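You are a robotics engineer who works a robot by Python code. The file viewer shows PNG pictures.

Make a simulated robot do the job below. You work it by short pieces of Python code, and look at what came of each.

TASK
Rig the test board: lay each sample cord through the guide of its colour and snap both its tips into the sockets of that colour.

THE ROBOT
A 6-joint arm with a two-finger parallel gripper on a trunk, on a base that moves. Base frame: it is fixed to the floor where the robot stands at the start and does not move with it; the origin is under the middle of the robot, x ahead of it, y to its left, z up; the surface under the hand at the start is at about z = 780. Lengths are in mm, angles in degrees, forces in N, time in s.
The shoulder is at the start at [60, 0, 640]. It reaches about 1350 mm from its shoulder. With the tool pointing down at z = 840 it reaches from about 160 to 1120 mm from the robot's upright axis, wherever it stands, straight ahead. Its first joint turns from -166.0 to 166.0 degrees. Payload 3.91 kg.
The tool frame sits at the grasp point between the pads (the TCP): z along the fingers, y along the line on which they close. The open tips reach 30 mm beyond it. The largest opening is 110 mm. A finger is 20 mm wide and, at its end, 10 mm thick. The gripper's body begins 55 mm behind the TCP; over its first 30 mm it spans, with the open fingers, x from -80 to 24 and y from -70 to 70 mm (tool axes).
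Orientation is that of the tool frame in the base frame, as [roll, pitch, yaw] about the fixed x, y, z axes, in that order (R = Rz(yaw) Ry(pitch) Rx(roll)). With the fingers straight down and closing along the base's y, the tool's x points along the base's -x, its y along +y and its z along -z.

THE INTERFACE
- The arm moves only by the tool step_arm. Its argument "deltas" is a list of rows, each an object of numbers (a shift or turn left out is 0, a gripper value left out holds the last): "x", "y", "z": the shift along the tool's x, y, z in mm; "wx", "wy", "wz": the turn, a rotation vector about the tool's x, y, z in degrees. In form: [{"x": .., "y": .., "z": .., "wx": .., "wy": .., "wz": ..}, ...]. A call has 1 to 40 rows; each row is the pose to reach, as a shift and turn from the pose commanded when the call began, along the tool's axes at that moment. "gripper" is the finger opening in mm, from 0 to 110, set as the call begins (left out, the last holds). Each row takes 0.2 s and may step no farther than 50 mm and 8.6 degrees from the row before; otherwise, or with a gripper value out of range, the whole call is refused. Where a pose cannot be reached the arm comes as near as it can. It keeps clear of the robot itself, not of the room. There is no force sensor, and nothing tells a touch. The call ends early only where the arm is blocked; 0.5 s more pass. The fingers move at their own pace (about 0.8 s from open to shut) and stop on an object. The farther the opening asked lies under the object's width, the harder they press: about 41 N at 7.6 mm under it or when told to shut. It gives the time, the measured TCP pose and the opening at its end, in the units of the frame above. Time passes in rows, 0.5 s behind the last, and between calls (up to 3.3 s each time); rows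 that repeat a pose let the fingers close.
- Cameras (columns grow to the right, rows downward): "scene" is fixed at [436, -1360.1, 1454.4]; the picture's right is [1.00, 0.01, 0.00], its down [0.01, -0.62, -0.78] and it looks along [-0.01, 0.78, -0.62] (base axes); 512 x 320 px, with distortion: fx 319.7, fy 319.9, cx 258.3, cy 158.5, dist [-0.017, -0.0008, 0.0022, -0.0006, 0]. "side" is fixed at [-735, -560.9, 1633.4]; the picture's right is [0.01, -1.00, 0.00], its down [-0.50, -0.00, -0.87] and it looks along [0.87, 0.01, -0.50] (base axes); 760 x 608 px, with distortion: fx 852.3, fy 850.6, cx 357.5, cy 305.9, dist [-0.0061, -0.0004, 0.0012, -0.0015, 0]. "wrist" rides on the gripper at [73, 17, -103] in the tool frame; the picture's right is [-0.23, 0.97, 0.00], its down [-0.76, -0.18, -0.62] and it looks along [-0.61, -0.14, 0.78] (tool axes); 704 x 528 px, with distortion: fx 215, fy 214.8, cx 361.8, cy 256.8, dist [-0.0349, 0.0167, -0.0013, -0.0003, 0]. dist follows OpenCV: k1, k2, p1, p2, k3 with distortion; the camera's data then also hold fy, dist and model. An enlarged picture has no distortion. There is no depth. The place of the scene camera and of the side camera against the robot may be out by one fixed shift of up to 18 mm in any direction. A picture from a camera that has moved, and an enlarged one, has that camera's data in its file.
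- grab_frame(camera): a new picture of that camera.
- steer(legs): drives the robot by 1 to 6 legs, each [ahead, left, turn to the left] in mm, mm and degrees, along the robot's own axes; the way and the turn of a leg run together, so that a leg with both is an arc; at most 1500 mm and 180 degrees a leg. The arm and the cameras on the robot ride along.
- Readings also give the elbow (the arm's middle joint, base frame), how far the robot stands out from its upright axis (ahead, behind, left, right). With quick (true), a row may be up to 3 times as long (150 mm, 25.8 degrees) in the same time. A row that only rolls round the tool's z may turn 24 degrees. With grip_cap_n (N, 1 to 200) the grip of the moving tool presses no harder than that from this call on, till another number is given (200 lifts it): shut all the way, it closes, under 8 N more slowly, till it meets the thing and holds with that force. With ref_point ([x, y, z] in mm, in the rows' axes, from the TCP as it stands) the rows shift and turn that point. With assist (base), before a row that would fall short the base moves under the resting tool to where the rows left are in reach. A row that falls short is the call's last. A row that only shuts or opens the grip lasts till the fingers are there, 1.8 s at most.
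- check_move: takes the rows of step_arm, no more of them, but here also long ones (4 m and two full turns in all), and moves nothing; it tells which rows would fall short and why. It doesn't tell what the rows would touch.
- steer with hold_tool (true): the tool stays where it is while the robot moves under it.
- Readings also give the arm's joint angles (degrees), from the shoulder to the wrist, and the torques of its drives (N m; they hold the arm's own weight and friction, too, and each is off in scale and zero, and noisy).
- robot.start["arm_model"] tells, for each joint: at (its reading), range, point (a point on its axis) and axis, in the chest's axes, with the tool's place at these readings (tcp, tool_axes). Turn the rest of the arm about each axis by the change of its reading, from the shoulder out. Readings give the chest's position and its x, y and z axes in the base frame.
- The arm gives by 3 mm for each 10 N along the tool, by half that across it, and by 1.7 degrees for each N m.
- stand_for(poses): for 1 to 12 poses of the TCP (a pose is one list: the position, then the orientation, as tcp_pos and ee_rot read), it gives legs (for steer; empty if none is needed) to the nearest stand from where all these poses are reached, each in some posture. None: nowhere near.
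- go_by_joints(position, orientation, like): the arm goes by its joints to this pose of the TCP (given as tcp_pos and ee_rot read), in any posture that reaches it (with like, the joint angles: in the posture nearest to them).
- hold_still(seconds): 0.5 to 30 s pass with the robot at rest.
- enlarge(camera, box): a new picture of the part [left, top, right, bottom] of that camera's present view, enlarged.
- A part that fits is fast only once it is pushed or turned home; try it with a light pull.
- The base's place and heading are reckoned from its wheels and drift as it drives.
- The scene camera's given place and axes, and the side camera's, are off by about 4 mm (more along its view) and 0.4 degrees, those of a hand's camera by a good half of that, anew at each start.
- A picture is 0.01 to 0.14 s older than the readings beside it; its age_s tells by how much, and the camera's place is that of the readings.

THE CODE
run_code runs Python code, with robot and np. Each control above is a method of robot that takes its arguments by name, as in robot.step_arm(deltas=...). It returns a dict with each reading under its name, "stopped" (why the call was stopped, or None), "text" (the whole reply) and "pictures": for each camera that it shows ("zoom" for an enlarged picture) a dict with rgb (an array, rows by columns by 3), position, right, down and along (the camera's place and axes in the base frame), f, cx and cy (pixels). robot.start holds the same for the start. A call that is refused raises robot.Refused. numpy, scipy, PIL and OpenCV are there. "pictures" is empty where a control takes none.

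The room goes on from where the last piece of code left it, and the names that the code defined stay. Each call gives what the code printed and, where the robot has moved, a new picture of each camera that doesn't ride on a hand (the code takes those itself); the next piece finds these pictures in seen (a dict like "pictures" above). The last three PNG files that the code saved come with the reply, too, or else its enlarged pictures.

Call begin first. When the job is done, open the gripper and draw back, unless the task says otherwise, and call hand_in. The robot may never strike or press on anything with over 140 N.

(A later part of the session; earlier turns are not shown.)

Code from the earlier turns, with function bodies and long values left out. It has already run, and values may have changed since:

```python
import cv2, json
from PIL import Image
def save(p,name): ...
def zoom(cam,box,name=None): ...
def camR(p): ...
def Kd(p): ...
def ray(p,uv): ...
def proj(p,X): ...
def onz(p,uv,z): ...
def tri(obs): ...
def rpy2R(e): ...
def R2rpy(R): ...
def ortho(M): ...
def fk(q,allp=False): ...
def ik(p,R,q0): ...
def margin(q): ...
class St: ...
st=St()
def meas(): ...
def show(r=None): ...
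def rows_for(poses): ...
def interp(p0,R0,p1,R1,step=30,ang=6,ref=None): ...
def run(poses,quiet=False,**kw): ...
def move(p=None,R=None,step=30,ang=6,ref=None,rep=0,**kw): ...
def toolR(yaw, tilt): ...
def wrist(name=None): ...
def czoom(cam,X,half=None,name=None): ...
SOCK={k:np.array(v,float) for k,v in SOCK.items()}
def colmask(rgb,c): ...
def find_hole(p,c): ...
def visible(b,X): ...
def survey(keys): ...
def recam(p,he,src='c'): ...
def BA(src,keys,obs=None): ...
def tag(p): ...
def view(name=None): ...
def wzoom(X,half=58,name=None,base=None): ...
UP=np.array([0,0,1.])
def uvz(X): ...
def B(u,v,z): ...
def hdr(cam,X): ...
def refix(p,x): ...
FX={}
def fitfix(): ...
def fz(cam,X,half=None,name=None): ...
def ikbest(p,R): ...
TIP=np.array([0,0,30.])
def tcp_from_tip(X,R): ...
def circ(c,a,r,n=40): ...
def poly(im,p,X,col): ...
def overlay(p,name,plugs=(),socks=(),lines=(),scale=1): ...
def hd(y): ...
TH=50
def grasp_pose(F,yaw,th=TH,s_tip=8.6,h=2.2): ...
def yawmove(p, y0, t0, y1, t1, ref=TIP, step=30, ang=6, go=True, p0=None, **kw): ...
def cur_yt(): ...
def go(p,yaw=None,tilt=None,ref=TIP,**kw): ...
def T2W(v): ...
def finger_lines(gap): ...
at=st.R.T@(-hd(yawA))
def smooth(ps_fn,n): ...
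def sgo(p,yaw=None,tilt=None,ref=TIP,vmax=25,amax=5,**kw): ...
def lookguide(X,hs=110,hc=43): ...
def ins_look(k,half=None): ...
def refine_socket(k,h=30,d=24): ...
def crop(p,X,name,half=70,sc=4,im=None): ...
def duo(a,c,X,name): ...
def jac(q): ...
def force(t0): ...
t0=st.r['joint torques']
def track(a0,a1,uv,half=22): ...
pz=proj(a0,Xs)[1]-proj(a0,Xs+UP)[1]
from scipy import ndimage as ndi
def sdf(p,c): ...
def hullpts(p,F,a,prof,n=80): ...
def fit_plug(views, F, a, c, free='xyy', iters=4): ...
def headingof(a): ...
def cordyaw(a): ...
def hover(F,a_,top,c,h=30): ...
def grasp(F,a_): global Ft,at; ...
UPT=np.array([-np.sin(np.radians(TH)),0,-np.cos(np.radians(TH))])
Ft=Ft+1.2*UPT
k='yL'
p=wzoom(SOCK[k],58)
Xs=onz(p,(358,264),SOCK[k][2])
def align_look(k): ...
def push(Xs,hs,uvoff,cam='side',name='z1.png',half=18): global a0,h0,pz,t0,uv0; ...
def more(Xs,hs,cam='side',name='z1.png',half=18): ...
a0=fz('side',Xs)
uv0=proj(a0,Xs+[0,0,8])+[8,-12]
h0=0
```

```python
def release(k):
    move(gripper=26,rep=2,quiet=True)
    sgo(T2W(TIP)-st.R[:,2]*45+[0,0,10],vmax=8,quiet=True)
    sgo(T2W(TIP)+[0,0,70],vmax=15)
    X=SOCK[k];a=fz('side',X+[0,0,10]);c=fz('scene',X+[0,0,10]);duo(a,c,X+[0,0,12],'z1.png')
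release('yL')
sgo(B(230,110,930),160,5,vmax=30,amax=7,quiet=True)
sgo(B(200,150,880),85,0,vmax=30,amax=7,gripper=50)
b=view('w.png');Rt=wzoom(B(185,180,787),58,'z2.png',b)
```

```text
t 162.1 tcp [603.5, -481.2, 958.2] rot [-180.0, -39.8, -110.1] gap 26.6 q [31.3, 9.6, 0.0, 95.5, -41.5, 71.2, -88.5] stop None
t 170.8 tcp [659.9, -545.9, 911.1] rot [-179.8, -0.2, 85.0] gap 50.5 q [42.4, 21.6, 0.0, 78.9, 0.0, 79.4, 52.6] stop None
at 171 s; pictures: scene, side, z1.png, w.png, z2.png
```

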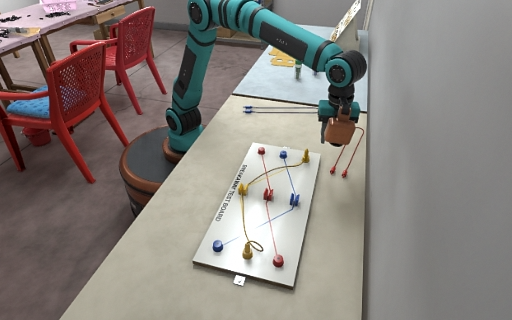

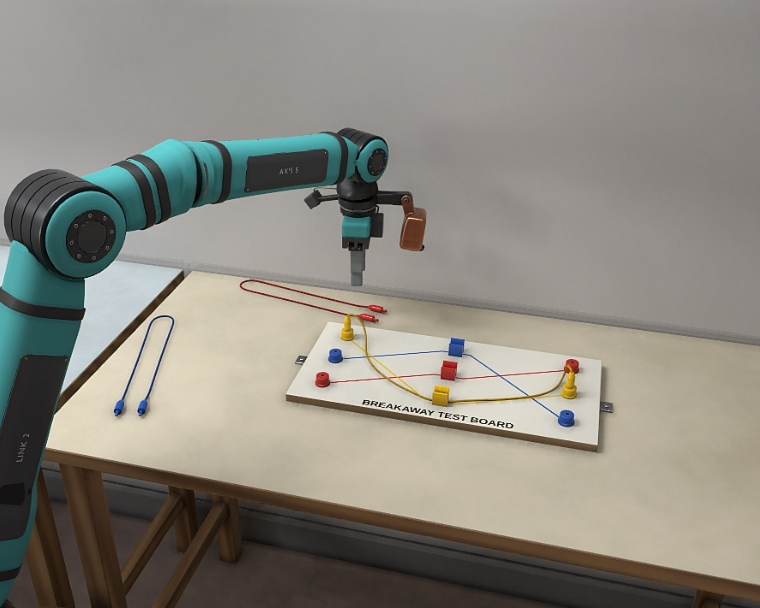

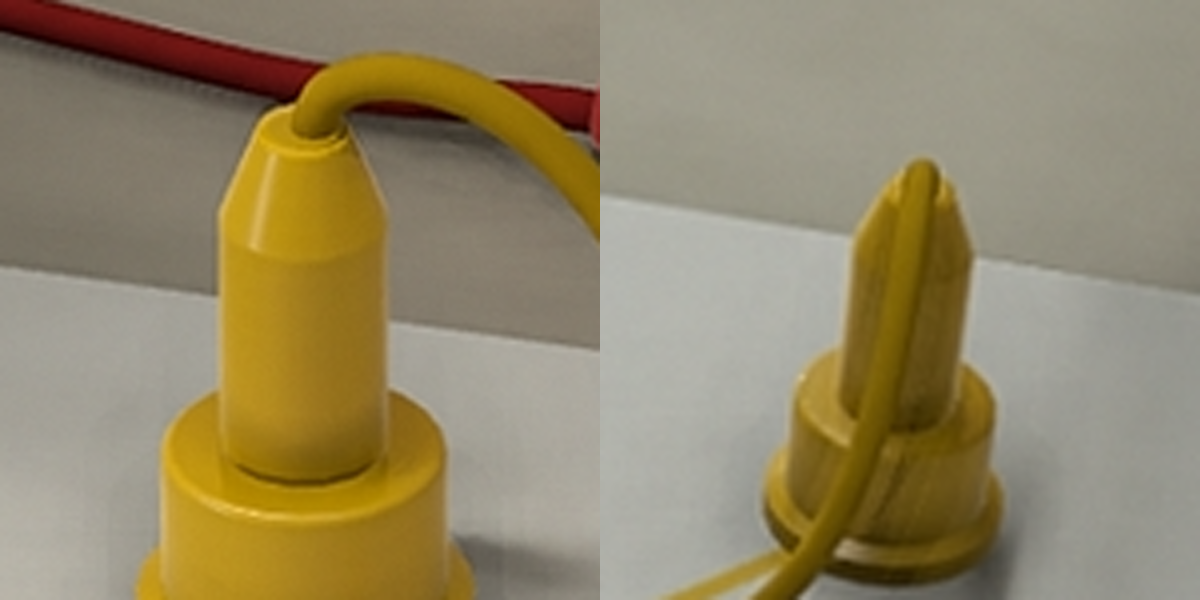

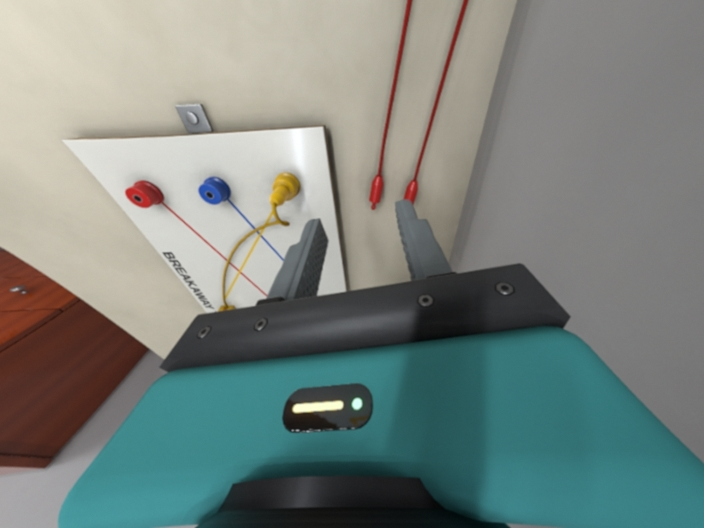

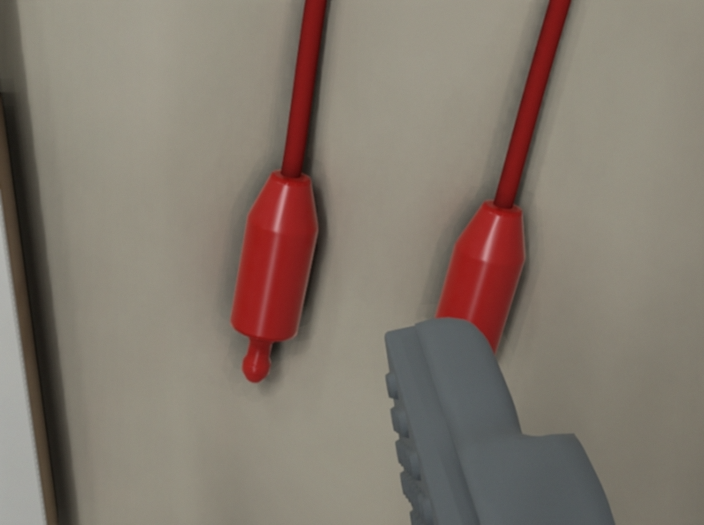

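```python
ZP=786.2
def init_plug(p,tip,back,z=ZP):
    t=onz(p,tip,z);bk=onz(p,back,z);a=(t-bk)/np.linalg.norm(t-bk);print('len',np.linalg.norm(t-bk));return (t+bk)/2+a*8.5,a
F,a_=init_plug(Rt,(254,378),(292,180));F,a_,e=fit_plug([Rt],F,a_,'r');print(F,uvz(F),cordyaw(a_),e)
overlay(Rt,'z1.png',[(F,a_)])
p=refix(zoom('side',[220,460,405,608]),FX['side'])
overlay(p,'z2.png',lines=[[B(-500,v,0),B(1200,v,0)] for v in (260,300,340)])
gp,gR=grasp_pose(F,cordyaw(a_));q,e=ik(gp,gR,st.r['joint angles']);print(q,uvz(np.array(fk(q,True)[2])))
```

```text
len 37.94074976625914
[ 668.64 -577.33  786.2 ] [173.91 164.06 786.2 ] 63.59027163961305 0.12312383080223224
[ 30.56  25.88   0.    91.86 -54.6   69.62 109.66] [[ 572.29 -576.63  490.  ]
 [ 572.25 -576.71  640.01]
 [ 492.79 -287.   1153.12]
 [ 446.09 -116.79 1112.6 ]
 [ 358.95  200.82  939.43]
 [ 306.36  190.33  894.42]]
at 171 s; pictures: z1.png, z2.png
```

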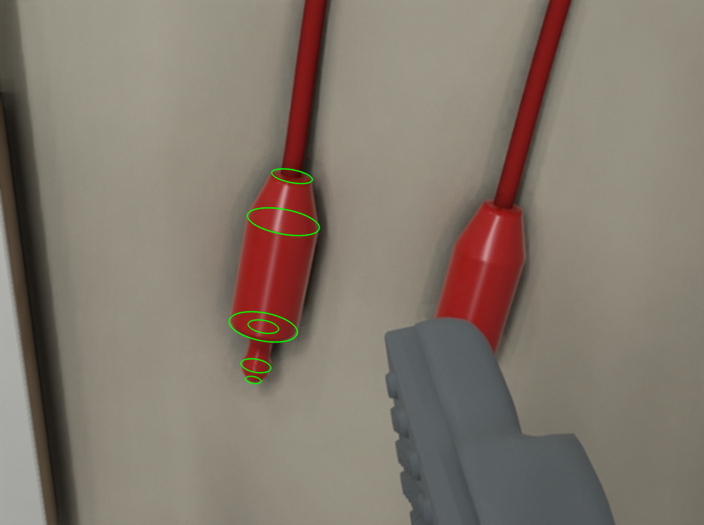

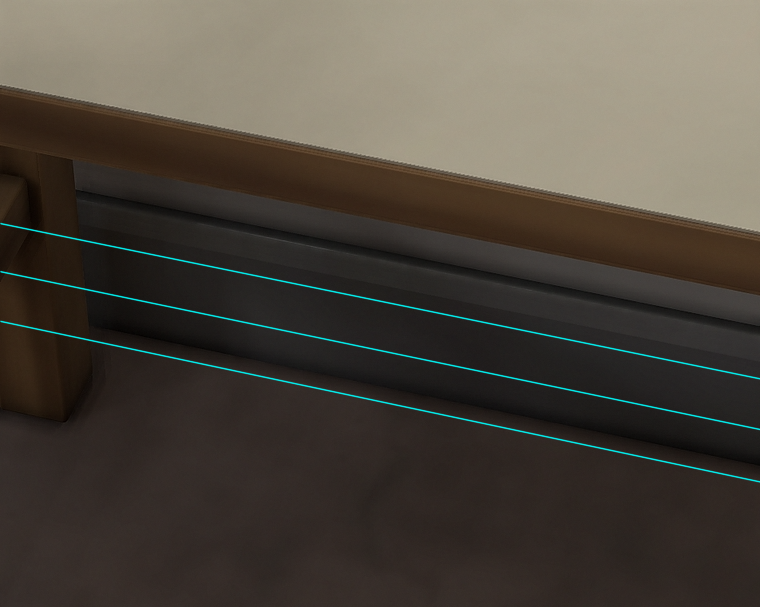

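```python
F0,a0_=F.copy(),a_.copy()
def skew(F,a_,dy):
    C=F-a_*15;a2=-hd(cordyaw(a_)+dy);return C+a2*15,a2
Fg,ag=skew(F0,a0_,5);gp,gR=grasp_pose(Fg,cordyaw(ag))
sgo(gp+gR@TIP+[0,0,70],cordyaw(ag),-TH,gripper=28,quiet=True)
sgo(gp+gR@TIP+[0,0,28],vmax=10)
p=wzoom(F0-a0_*12,58);F2,a2,e=fit_plug([Rt,p],F0,a0_,'r','xyzy');print('refit',F2,F2-F0,cordyaw(a2),e)
overlay(p,'z1.png',[(F2,a2)]);overlay(Rt,'z2.png',[(F2,a2)])
fz('scene',F2+[20,70,70],70,'z3.png');
```

```text
t 176.0 tcp [680.0, -546.2, 836.8] rot [179.7, 49.8, 68.3] gap 28.4 q [30.7, 22.4, 0.0, 93.3, -55.1, 66.7, 105.3] stop None
refit [ 668.31 -577.78  784.2 ] [-0.32 -0.45 -2.  ] 63.1889228341089 0.292393301177426
at 176 s; pictures: scene, side, z1.png, z2.png, z3.png
```

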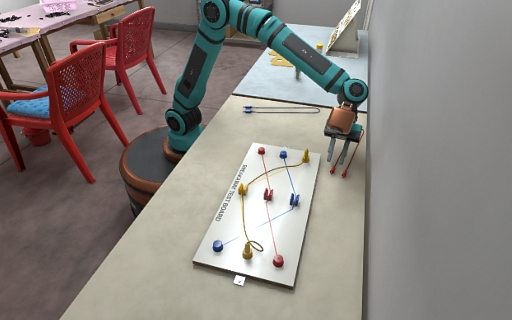

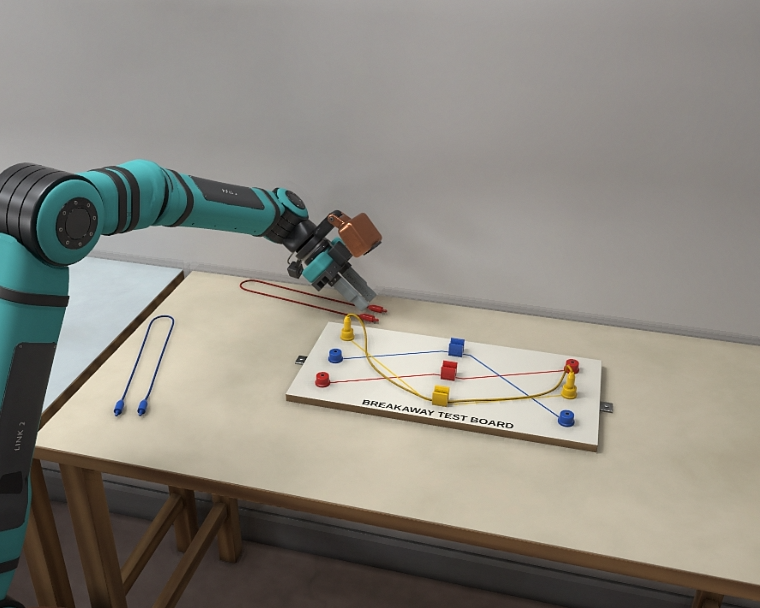

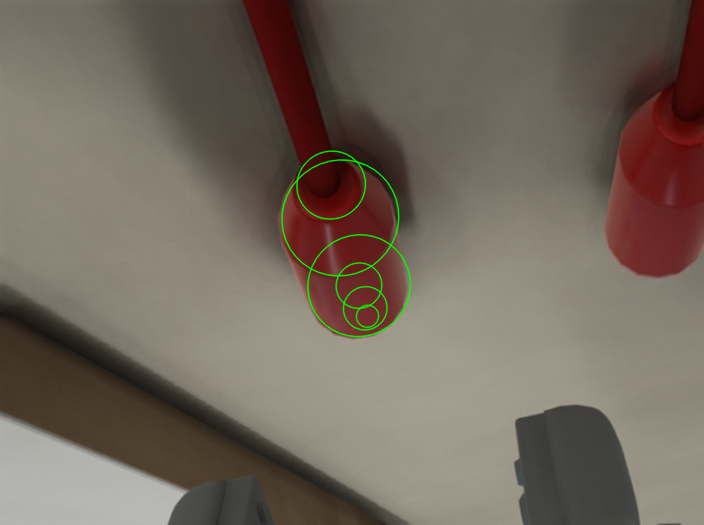

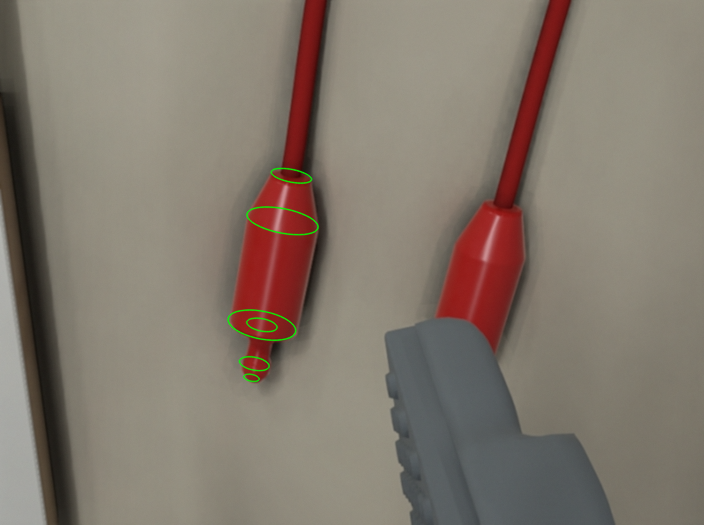

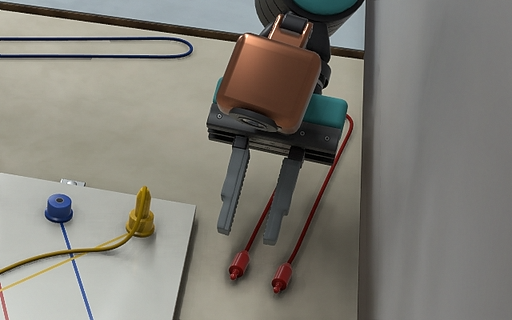

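```python
F2[2]=785.2;Fg,ag=skew(F2,a2,5)
grasp(Fg,ag)
```

```text
force [ 0.66 -1.37 -0.14]
t 179.3 tcp [679.0, -548.4, 806.8] rot [179.9, 49.8, 68.1] gap 11.4 q [30.8, 23.7, 0.0, 94.8, -55.9, 65.6, 107.9] stop None
t 181.5 tcp [682.3, -538.8, 841.9] rot [179.8, 49.7, 68.1] gap 11.4 q [30.0, 22.2, 0.0, 93.1, -54.6, 67.9, 105.5] stop None
at 181 s; pictures: scene, side, z1.png, z2.png, z3.png
```

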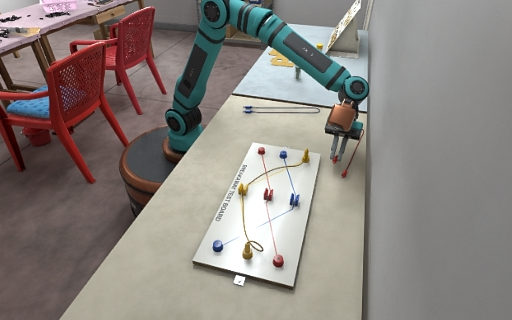

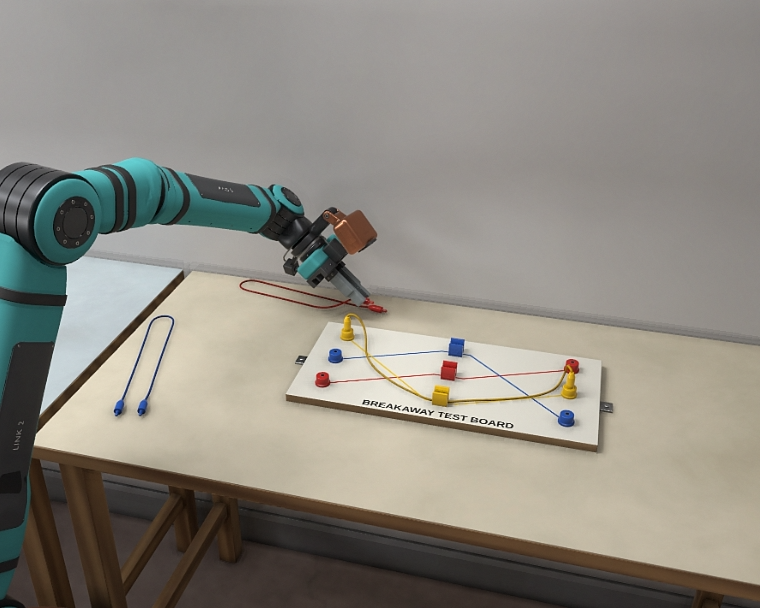

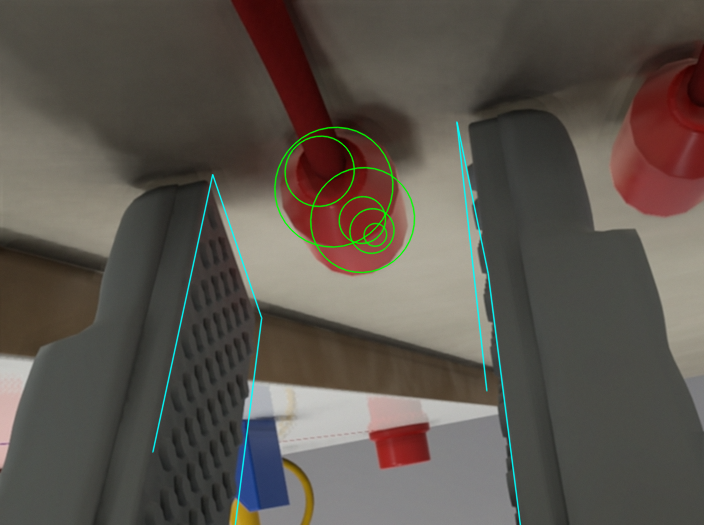

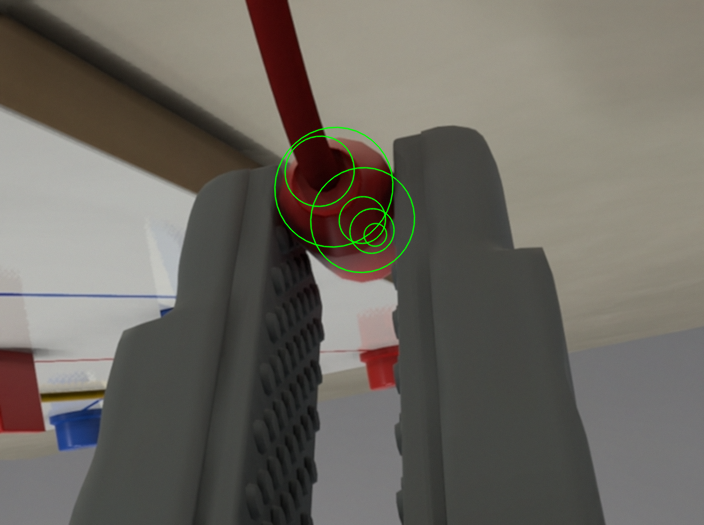

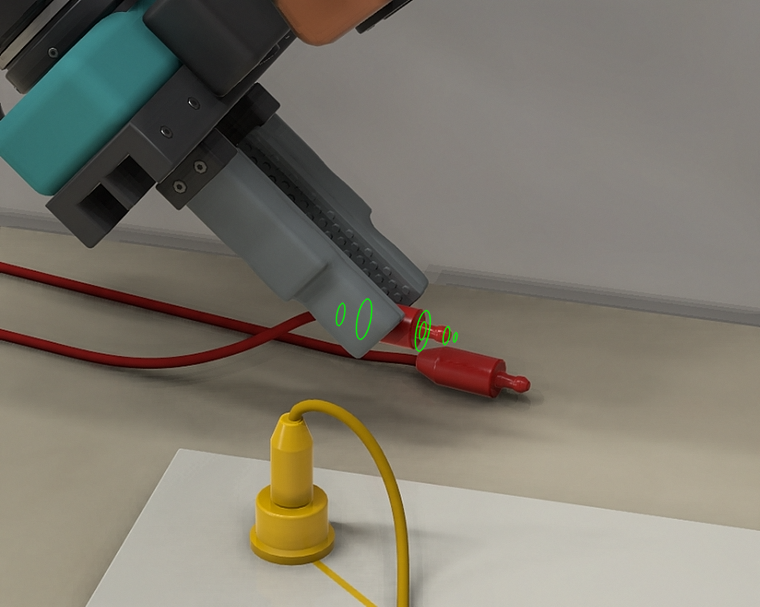

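```python
Ft=Ft+1.1*UPT
sgo(B(280,150,1000),95,-50,vmax=20)
sgo(B(330,140,1250),120,-50,vmax=20)
fz('side',B(300,170,860),130,'z1.png')
sgo(B(345,130,1365),120,-50,vmax=8)
fz('side',B(300,170,860),130,'z2.png');fz('scene',B(300,170,830),60,'z3.png');
```

```text
t 185.1 tcp [678.8, -447.9, 1020.8] rot [-179.9, 49.9, 94.9] gap 11.4 q [25.7, 7.4, 0.0, 94.3, -50.2, 59.1, 79.1] stop None
t 190.3 tcp [670.7, -398.4, 1269.9] rot [179.9, 50.0, 119.7] gap 11.4 q [26.2, 2.2, 0.0, 74.2, -29.0, 62.1, 38.1] stop None
t 195.3 tcp [665.5, -380.9, 1385.1] rot [179.9, 50.0, 119.7] gap 11.4 q [24.9, 6.7, 0.0, 55.5, -27.2, 75.2, 32.0] stop None
at 196 s; pictures: scene, side, z1.png, z2.png, z3.png
```

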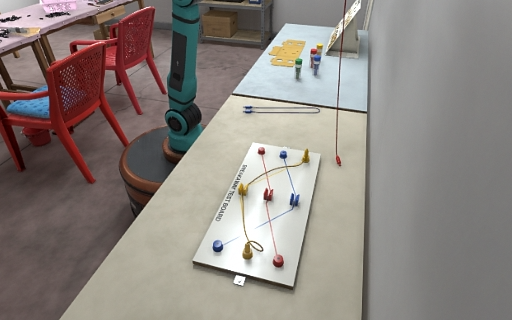

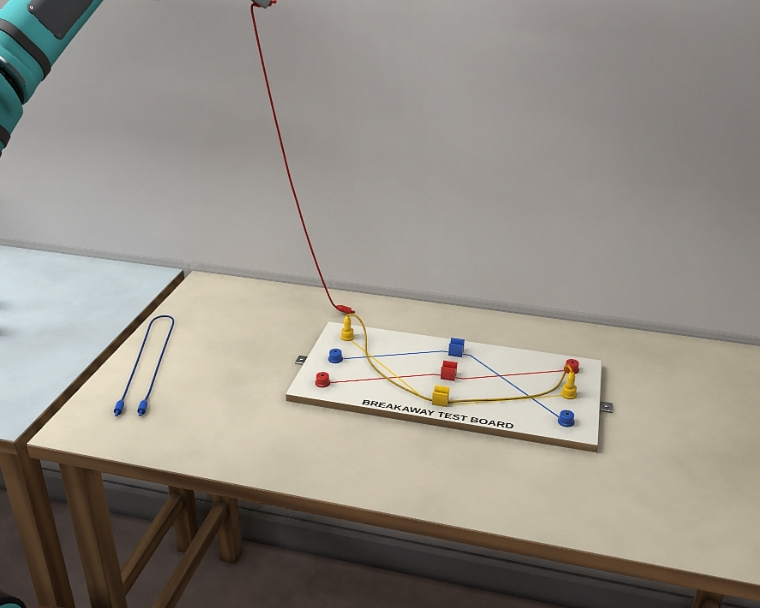

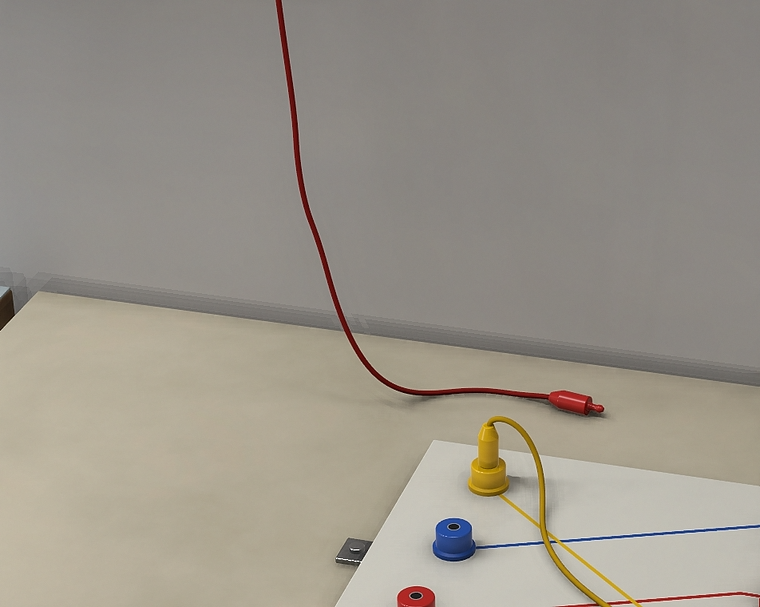

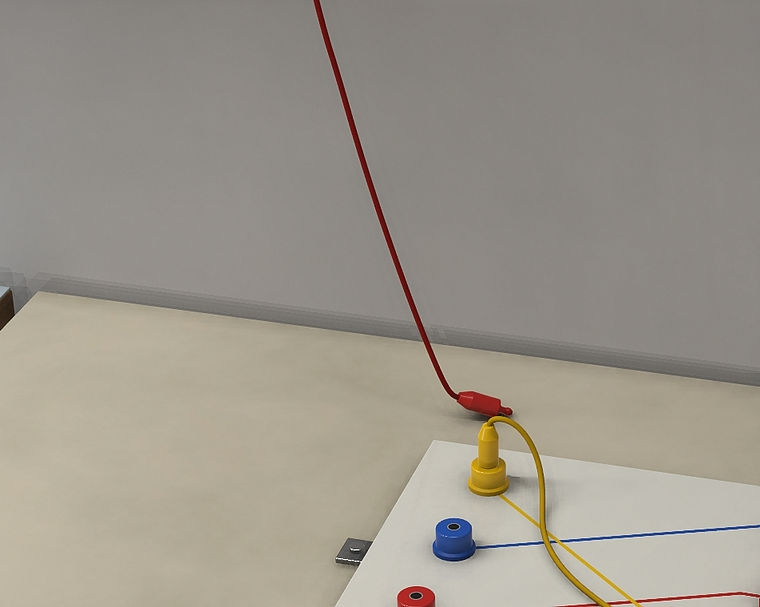

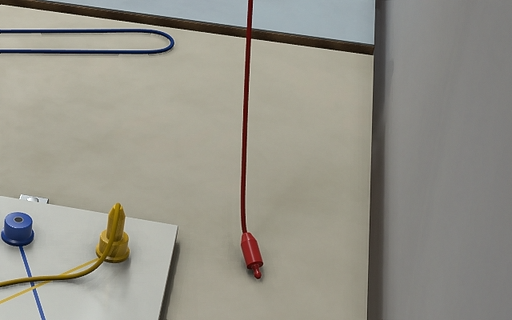

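```python
sgo(B(315,145,1395),120,-50,vmax=4)
fz('side',B(300,140,840),100,'z1.png')
sgo(B(315,145,1430),120,-50,vmax=3)
r=robot.hold_still(seconds=2)
a=fz('side',B(320,120,840),100,'z2.png');c=fz('scene',B(320,120,830),50,'z3.png');
```

```text
t 199.7 tcp [673.7, -415.1, 1414.7] rot [179.9, 50.0, 119.7] gap 11.4 q [27.6, 11.7, 0.0, 45.1, -24.8, 79.1, 27.5] stop None
t 204.9 tcp [672.2, -414.4, 1450.6] rot [179.9, 49.9, 119.7] gap 11.4 q [27.6, 16.1, 0.0, 33.8, -24.4, 85.3, 24.6] stop None
at 207 s; pictures: scene, side, z1.png, z2.png, z3.png
```

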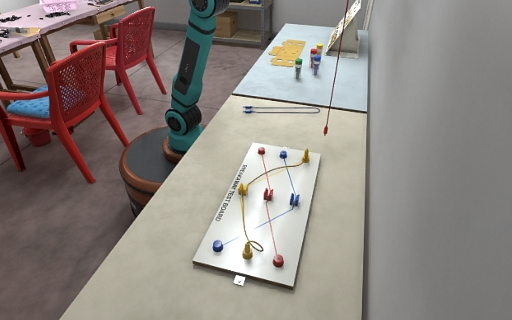

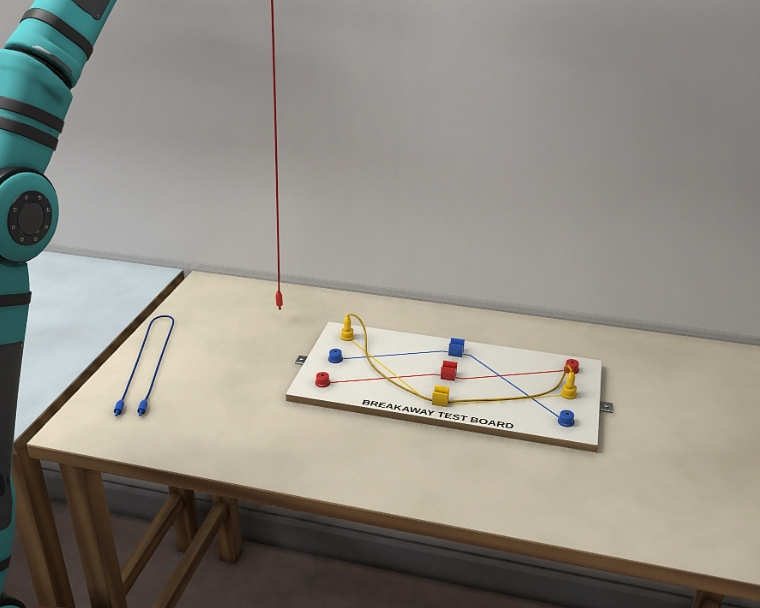

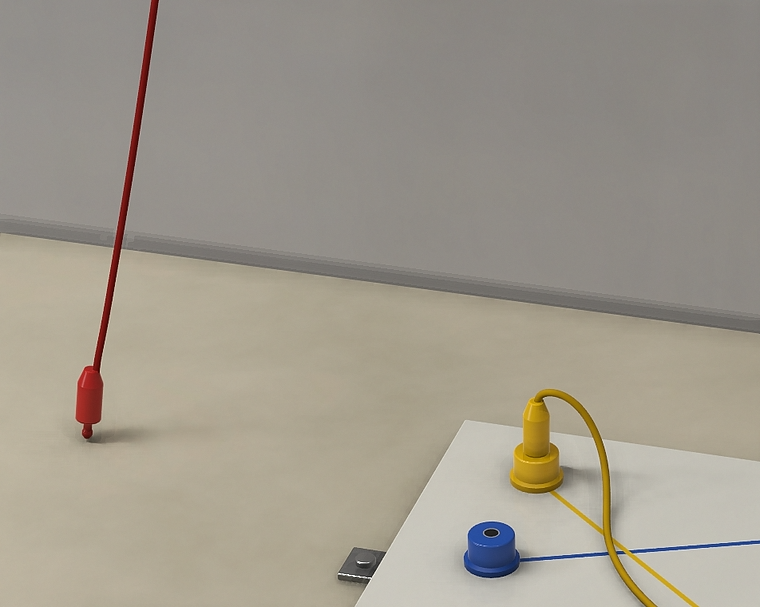

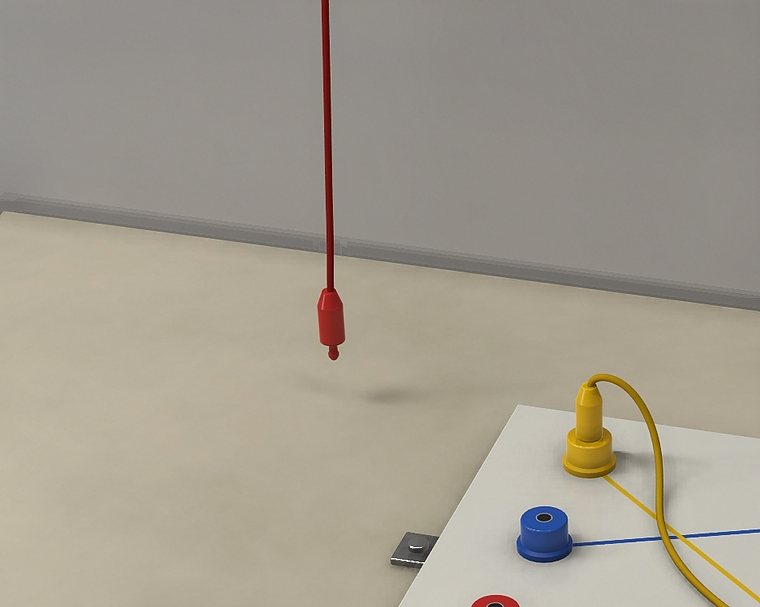

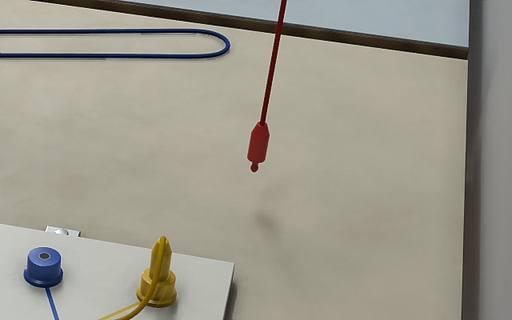

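```python
sgo(B(315,-150,1430),95,-50,vmax=12)
sgo(B(240,-172,1425),76,-50,vmax=6)
def redtip(c='r',X=B(270,-172,820)):
    a=fz('side',X,80);m=colmask(a['rgb'],c);lab,n=ndi.label(m);top=[l for l in np.unique(lab[:3]) if l]
    if not top: return None,a
    l=max(top,key=lambda l:(lab==l).sum());ys,xs=np.nonzero(lab==l);i=ys>ys.max()-4;return (xs[i].mean(),ys.max()),a
for i in range(5):
    robot.hold_still(seconds=0.5);uv,a=redtip();print(uv)
save(a,'z1.png');c=fz('scene',B(270,-172,820),45,'z2.png')
```

```text
t 215.3 tcp [397.4, -333.4, 1450.4] rot [-179.9, 50.1, 95.1] gap 11.4 q [28.7, -9.8, 0.0, 64.9, -39.6, 91.1, 43.0] stop None
t 220.2 tcp [365.0, -401.4, 1445.1] rot [-179.9, 50.3, 75.9] gap 11.4 q [36.0, -5.3, 0.0, 61.5, -45.9, 96.7, 50.9] stop None
(np.float64(321.3333333333333), np.int64(272))
(np.float64(336.0), np.int64(292))
(np.float64(345.6764705882353), np.int64(304))
(np.float64(356.7857142857143), np.int64(318))
(np.float64(364.3333333333333), np.int64(327))
at 227 s; pictures: scene, side, z1.png, z2.png
```

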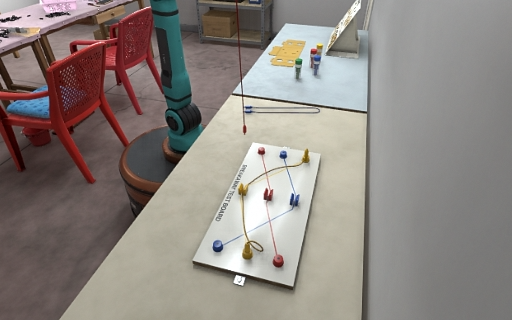

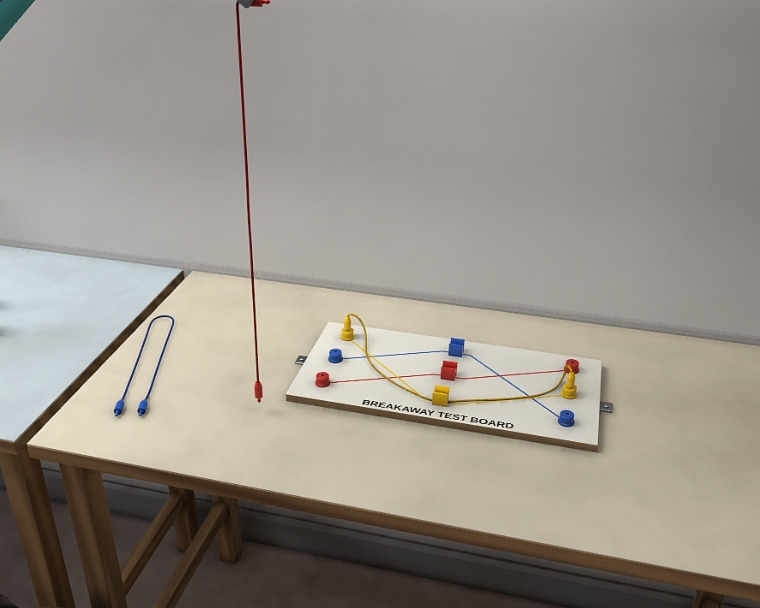

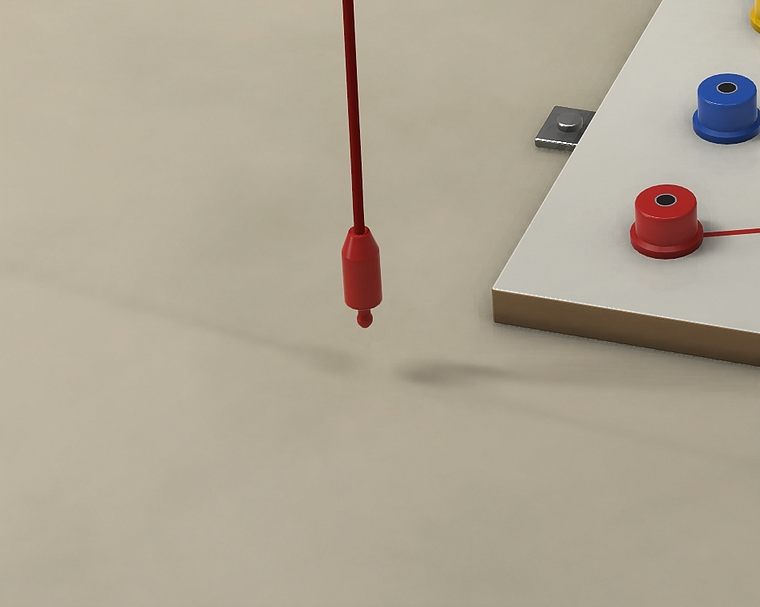

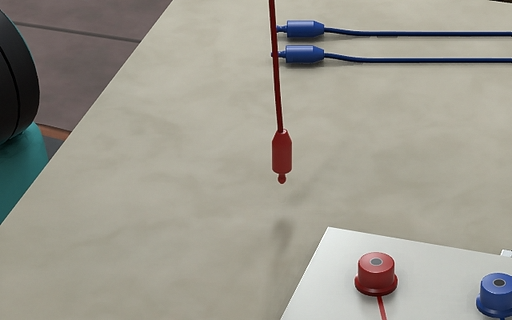

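```python
robot.hold_still(seconds=12)
sgo(B(240,-172,1390),76,-50,vmax=3)
fz('side',B(260,-172,820),80,'z1.png')
sgo(B(170,-172,1355),76,-48,vmax=5)
sgo(B(110,-172,1310),76,-40,vmax=7)
a=fz('side',B(220,-172,820),90,'z2.png');c=fz('scene',B(220,-172,820),45,'z3.png')
```

```text
t 243.0 tcp [365.3, -400.1, 1410.1] rot [-180.0, 50.3, 75.9] gap 11.4 q [36.0, -7.8, 0.0, 68.4, -45.7, 93.6, 54.1] stop None
t 249.4 tcp [345.5, -469.3, 1375.3] rot [179.8, 48.0, 75.7] gap 11.4 q [45.0, -6.4, 0.0, 70.6, -39.5, 86.9, 50.8] stop None
t 253.0 tcp [330.5, -529.2, 1335.5] rot [-179.7, 39.9, 76.2] gap 11.4 q [53.2, -3.0, 0.0, 69.7, -30.0, 86.0, 45.5] stop None
at 253 s; pictures: scene, side, z1.png, z2.png, z3.png
```

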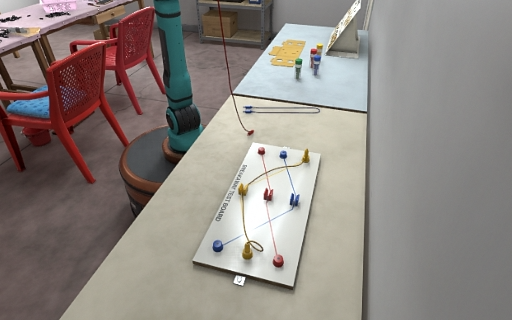

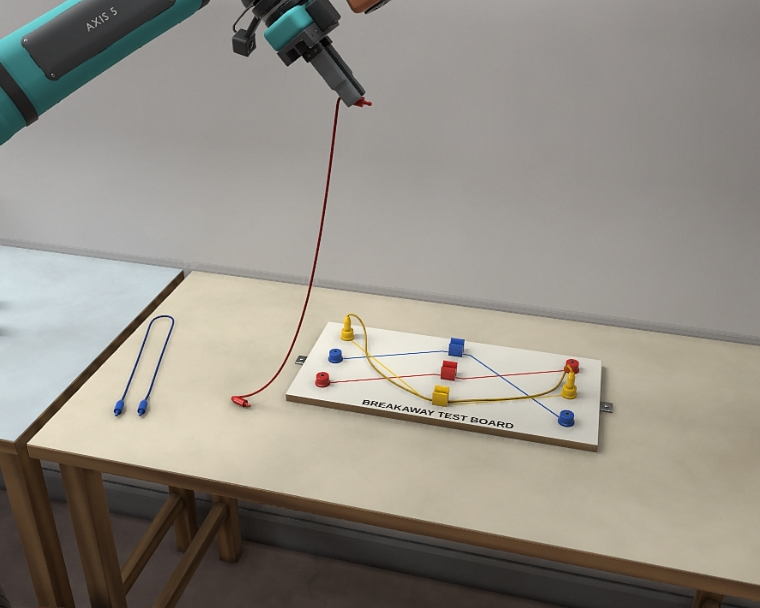

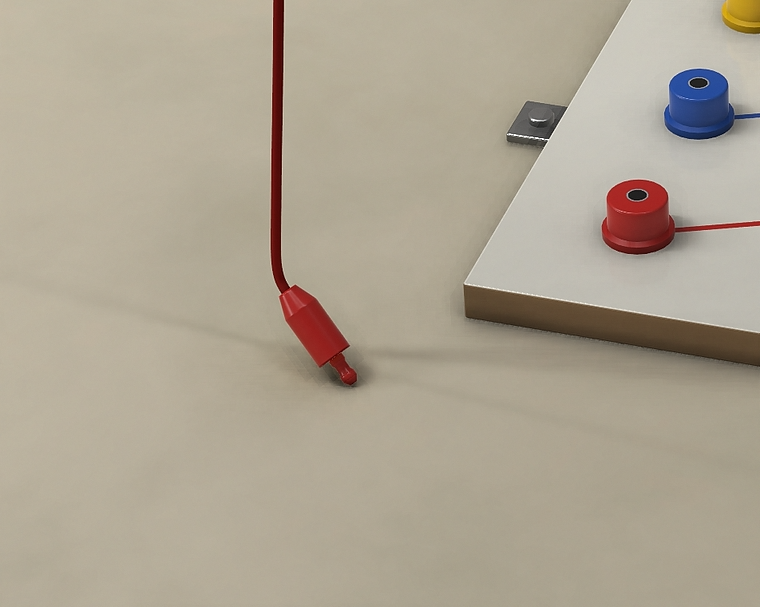

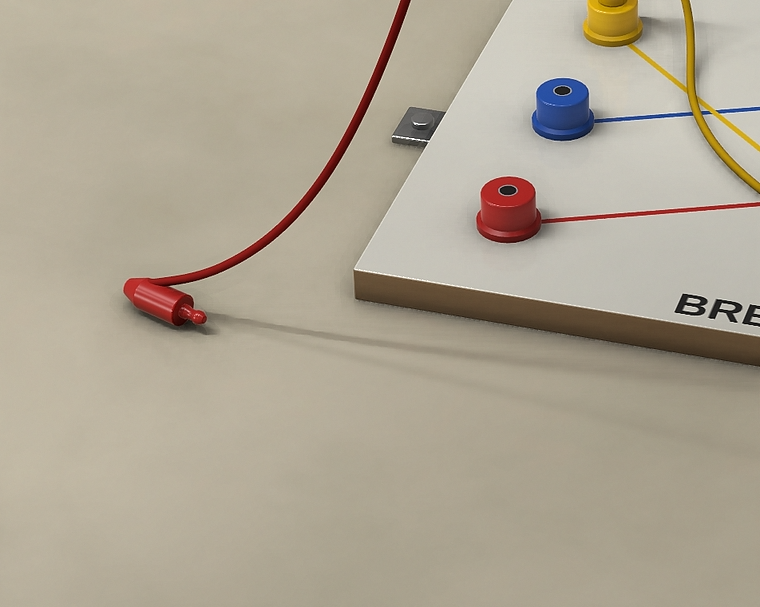

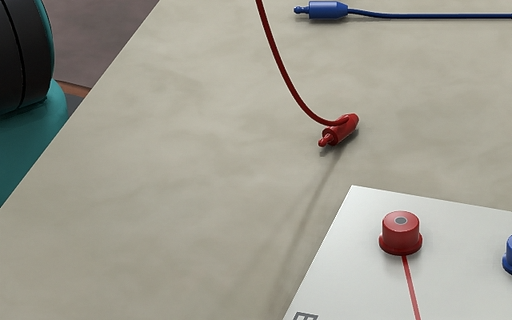

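```python
sgo(B(50,-185,1310),76,-40,vmax=7)
a=fz('side',B(240,-172,810),90,'z1.png')
sgo(B(5,-185,1310),76,-40,vmax=6)
a=fz('side',B(240,-172,810),90,'z2.png');c=fz('scene',B(240,-172,810),45,'z3.png')
```

```text
t 256.1 tcp [302.2, -585.1, 1332.5] rot [-179.6, 39.9, 76.2] gap 11.4 q [59.2, -0.1, 0.0, 66.8, -27.2, 83.4, 40.6] stop None
t 259.8 tcp [289.6, -627.7, 1333.8] rot [-179.7, 40.0, 76.2] gap 11.4 q [62.5, 3.2, 0.0, 63.0, -25.5, 82.4, 37.6] stop None
at 261 s; pictures: scene, side, z1.png, z2.png, z3.png
```

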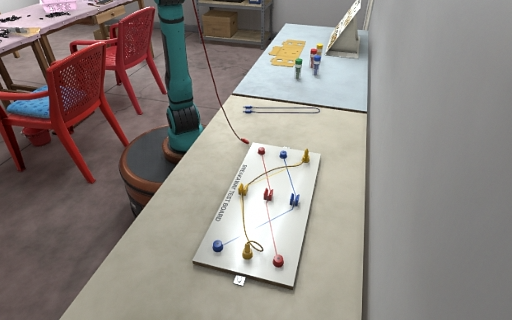

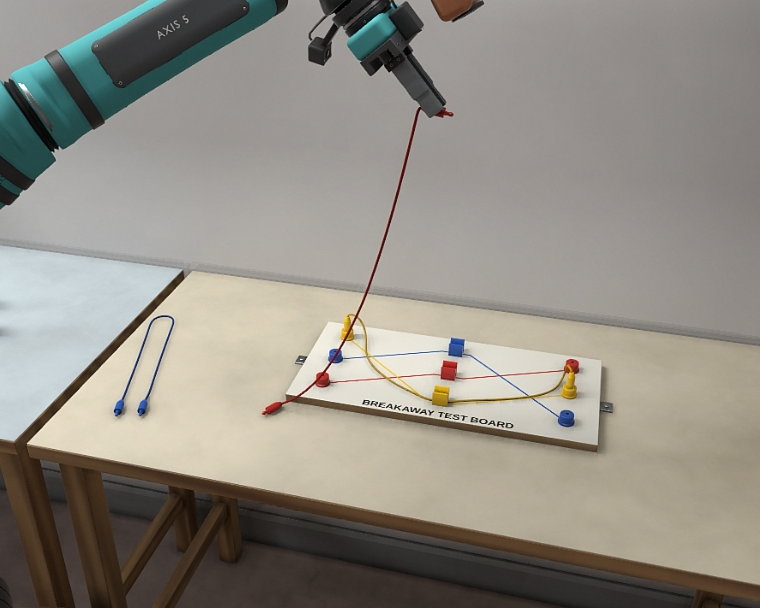

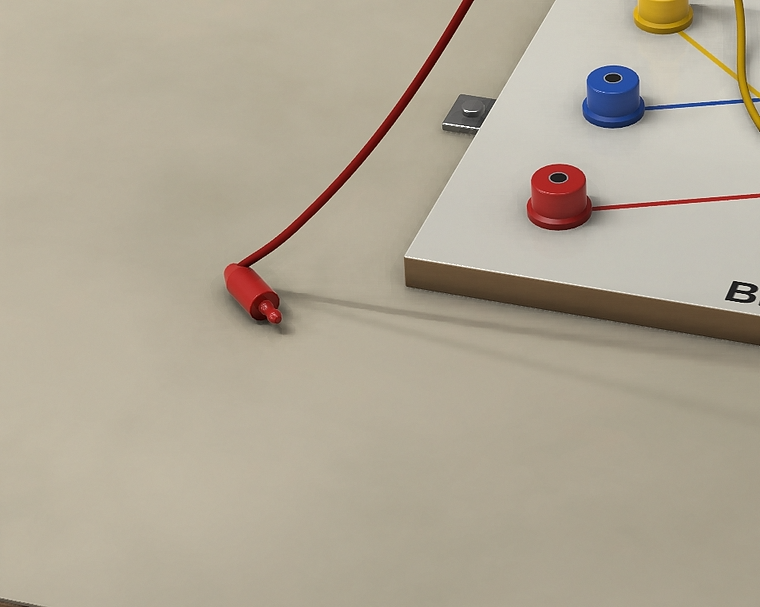

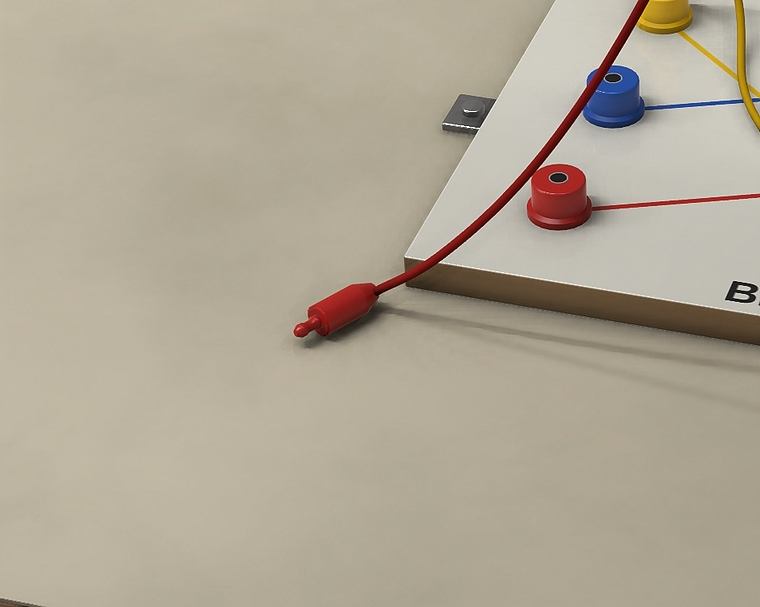

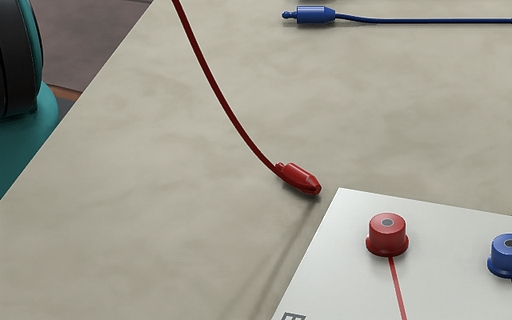

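```python
sgo(B(-15,-265,1310),76,-40,vmax=6)
a=fz('side',B(220,-172,810),90,'z1.png')
sgo(B(-45,-245,1310),76,-40,vmax=6)
a=fz('side',B(220,-172,810),90,'z2.png');c=fz('scene',B(220,-172,810),45,'z3.png')
```

```text
t 269.9 tcp [206.7, -624.4, 1333.4] rot [-179.7, 40.0, 76.2] gap 11.4 q [70.3, -0.4, 0.0, 67.2, -21.4, 79.1, 31.2] stop None
t 273.6 tcp [218.1, -661.8, 1333.1] rot [-179.8, 39.9, 76.2] gap 11.4 q [70.5, 3.3, 0.0, 62.9, -21.2, 79.6, 30.8] stop None
at 275 s; pictures: scene, side, z1.png, z2.png, z3.png
```

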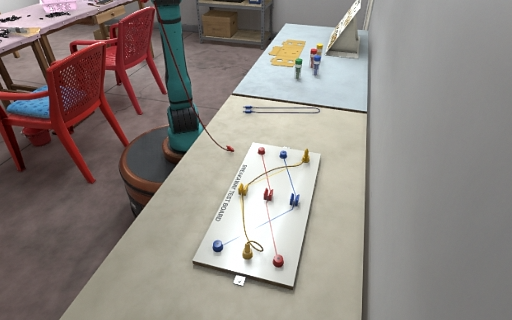

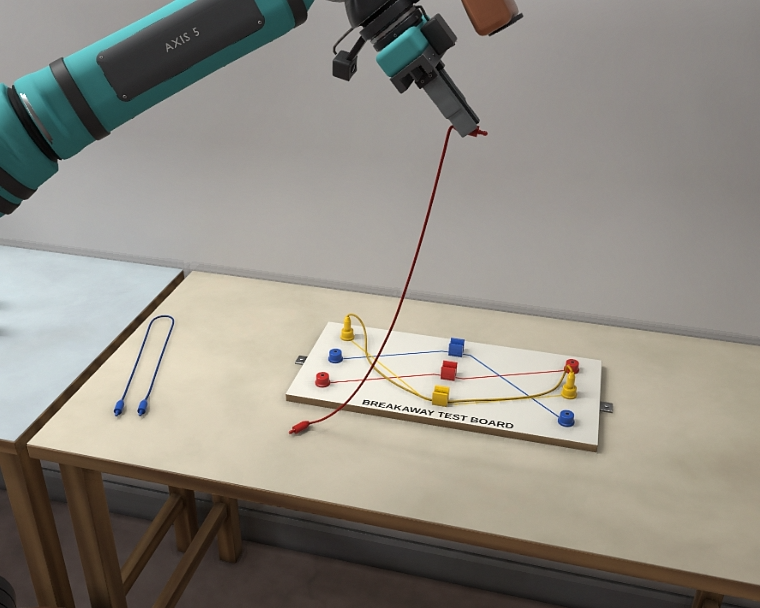

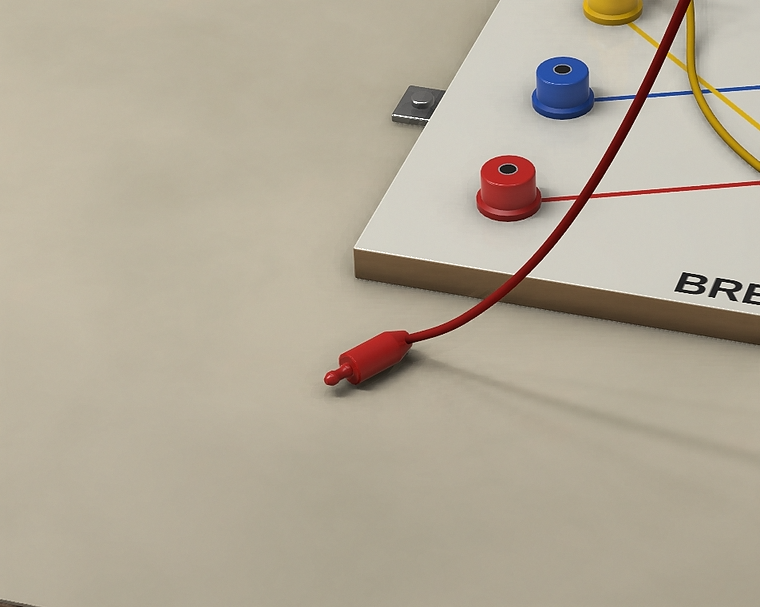

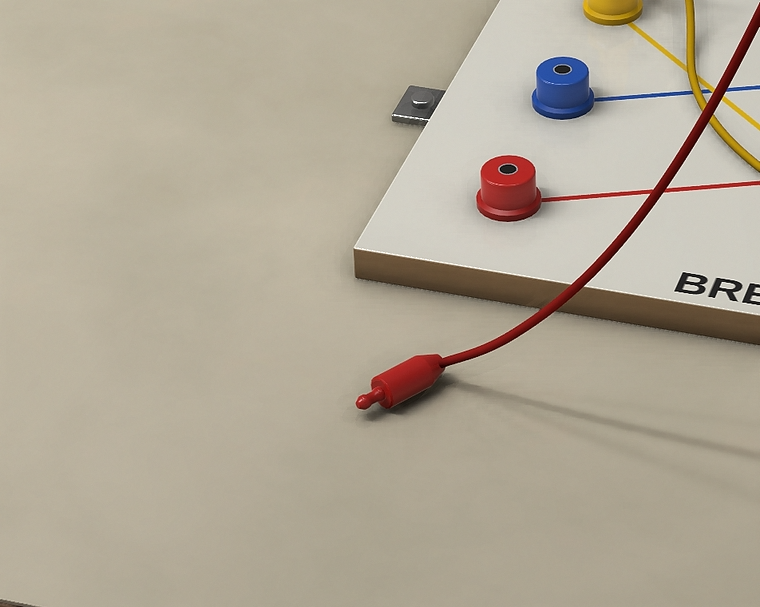

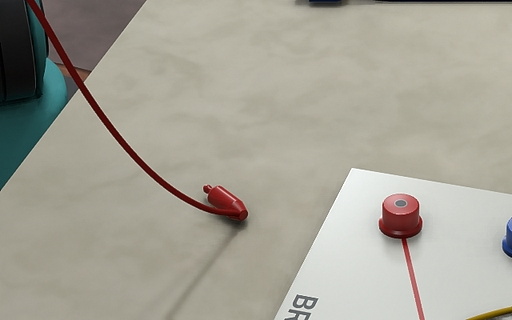

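```python
print(uvz(onz(a,(362,402),787)),uvz(onz(a,(441,362),789)))
sgo(B(75,-185,1350),76,-50,vmax=8)
tiles=[]
for z in [1362,1370,1377]:
    sgo(B(75,-185,z),76,-50,vmax=2,quiet=True)
    a=fz('side',B(190,-172,800));c=fz('scene',B(190,-172,800));tiles.append(np.vstack([crop(a,B(190,-172,800),None,200,1),crop(c,B(190,-172,800),None,100,2)]))
Image.fromarray(np.hstack(tiles)).save('z1.png')
```

```text
[ 217.44 -201.19  787.  ] [ 195.85 -173.06  789.  ]
t 284.6 tcp [308.5, -556.5, 1368.3] rot [-179.8, 49.7, 76.2] gap 11.4 q [54.9, -3.0, 0.0, 68.6, -36.1, 79.3, 44.5] stop None
at 293 s; pictures: scene, side, z1.png
```

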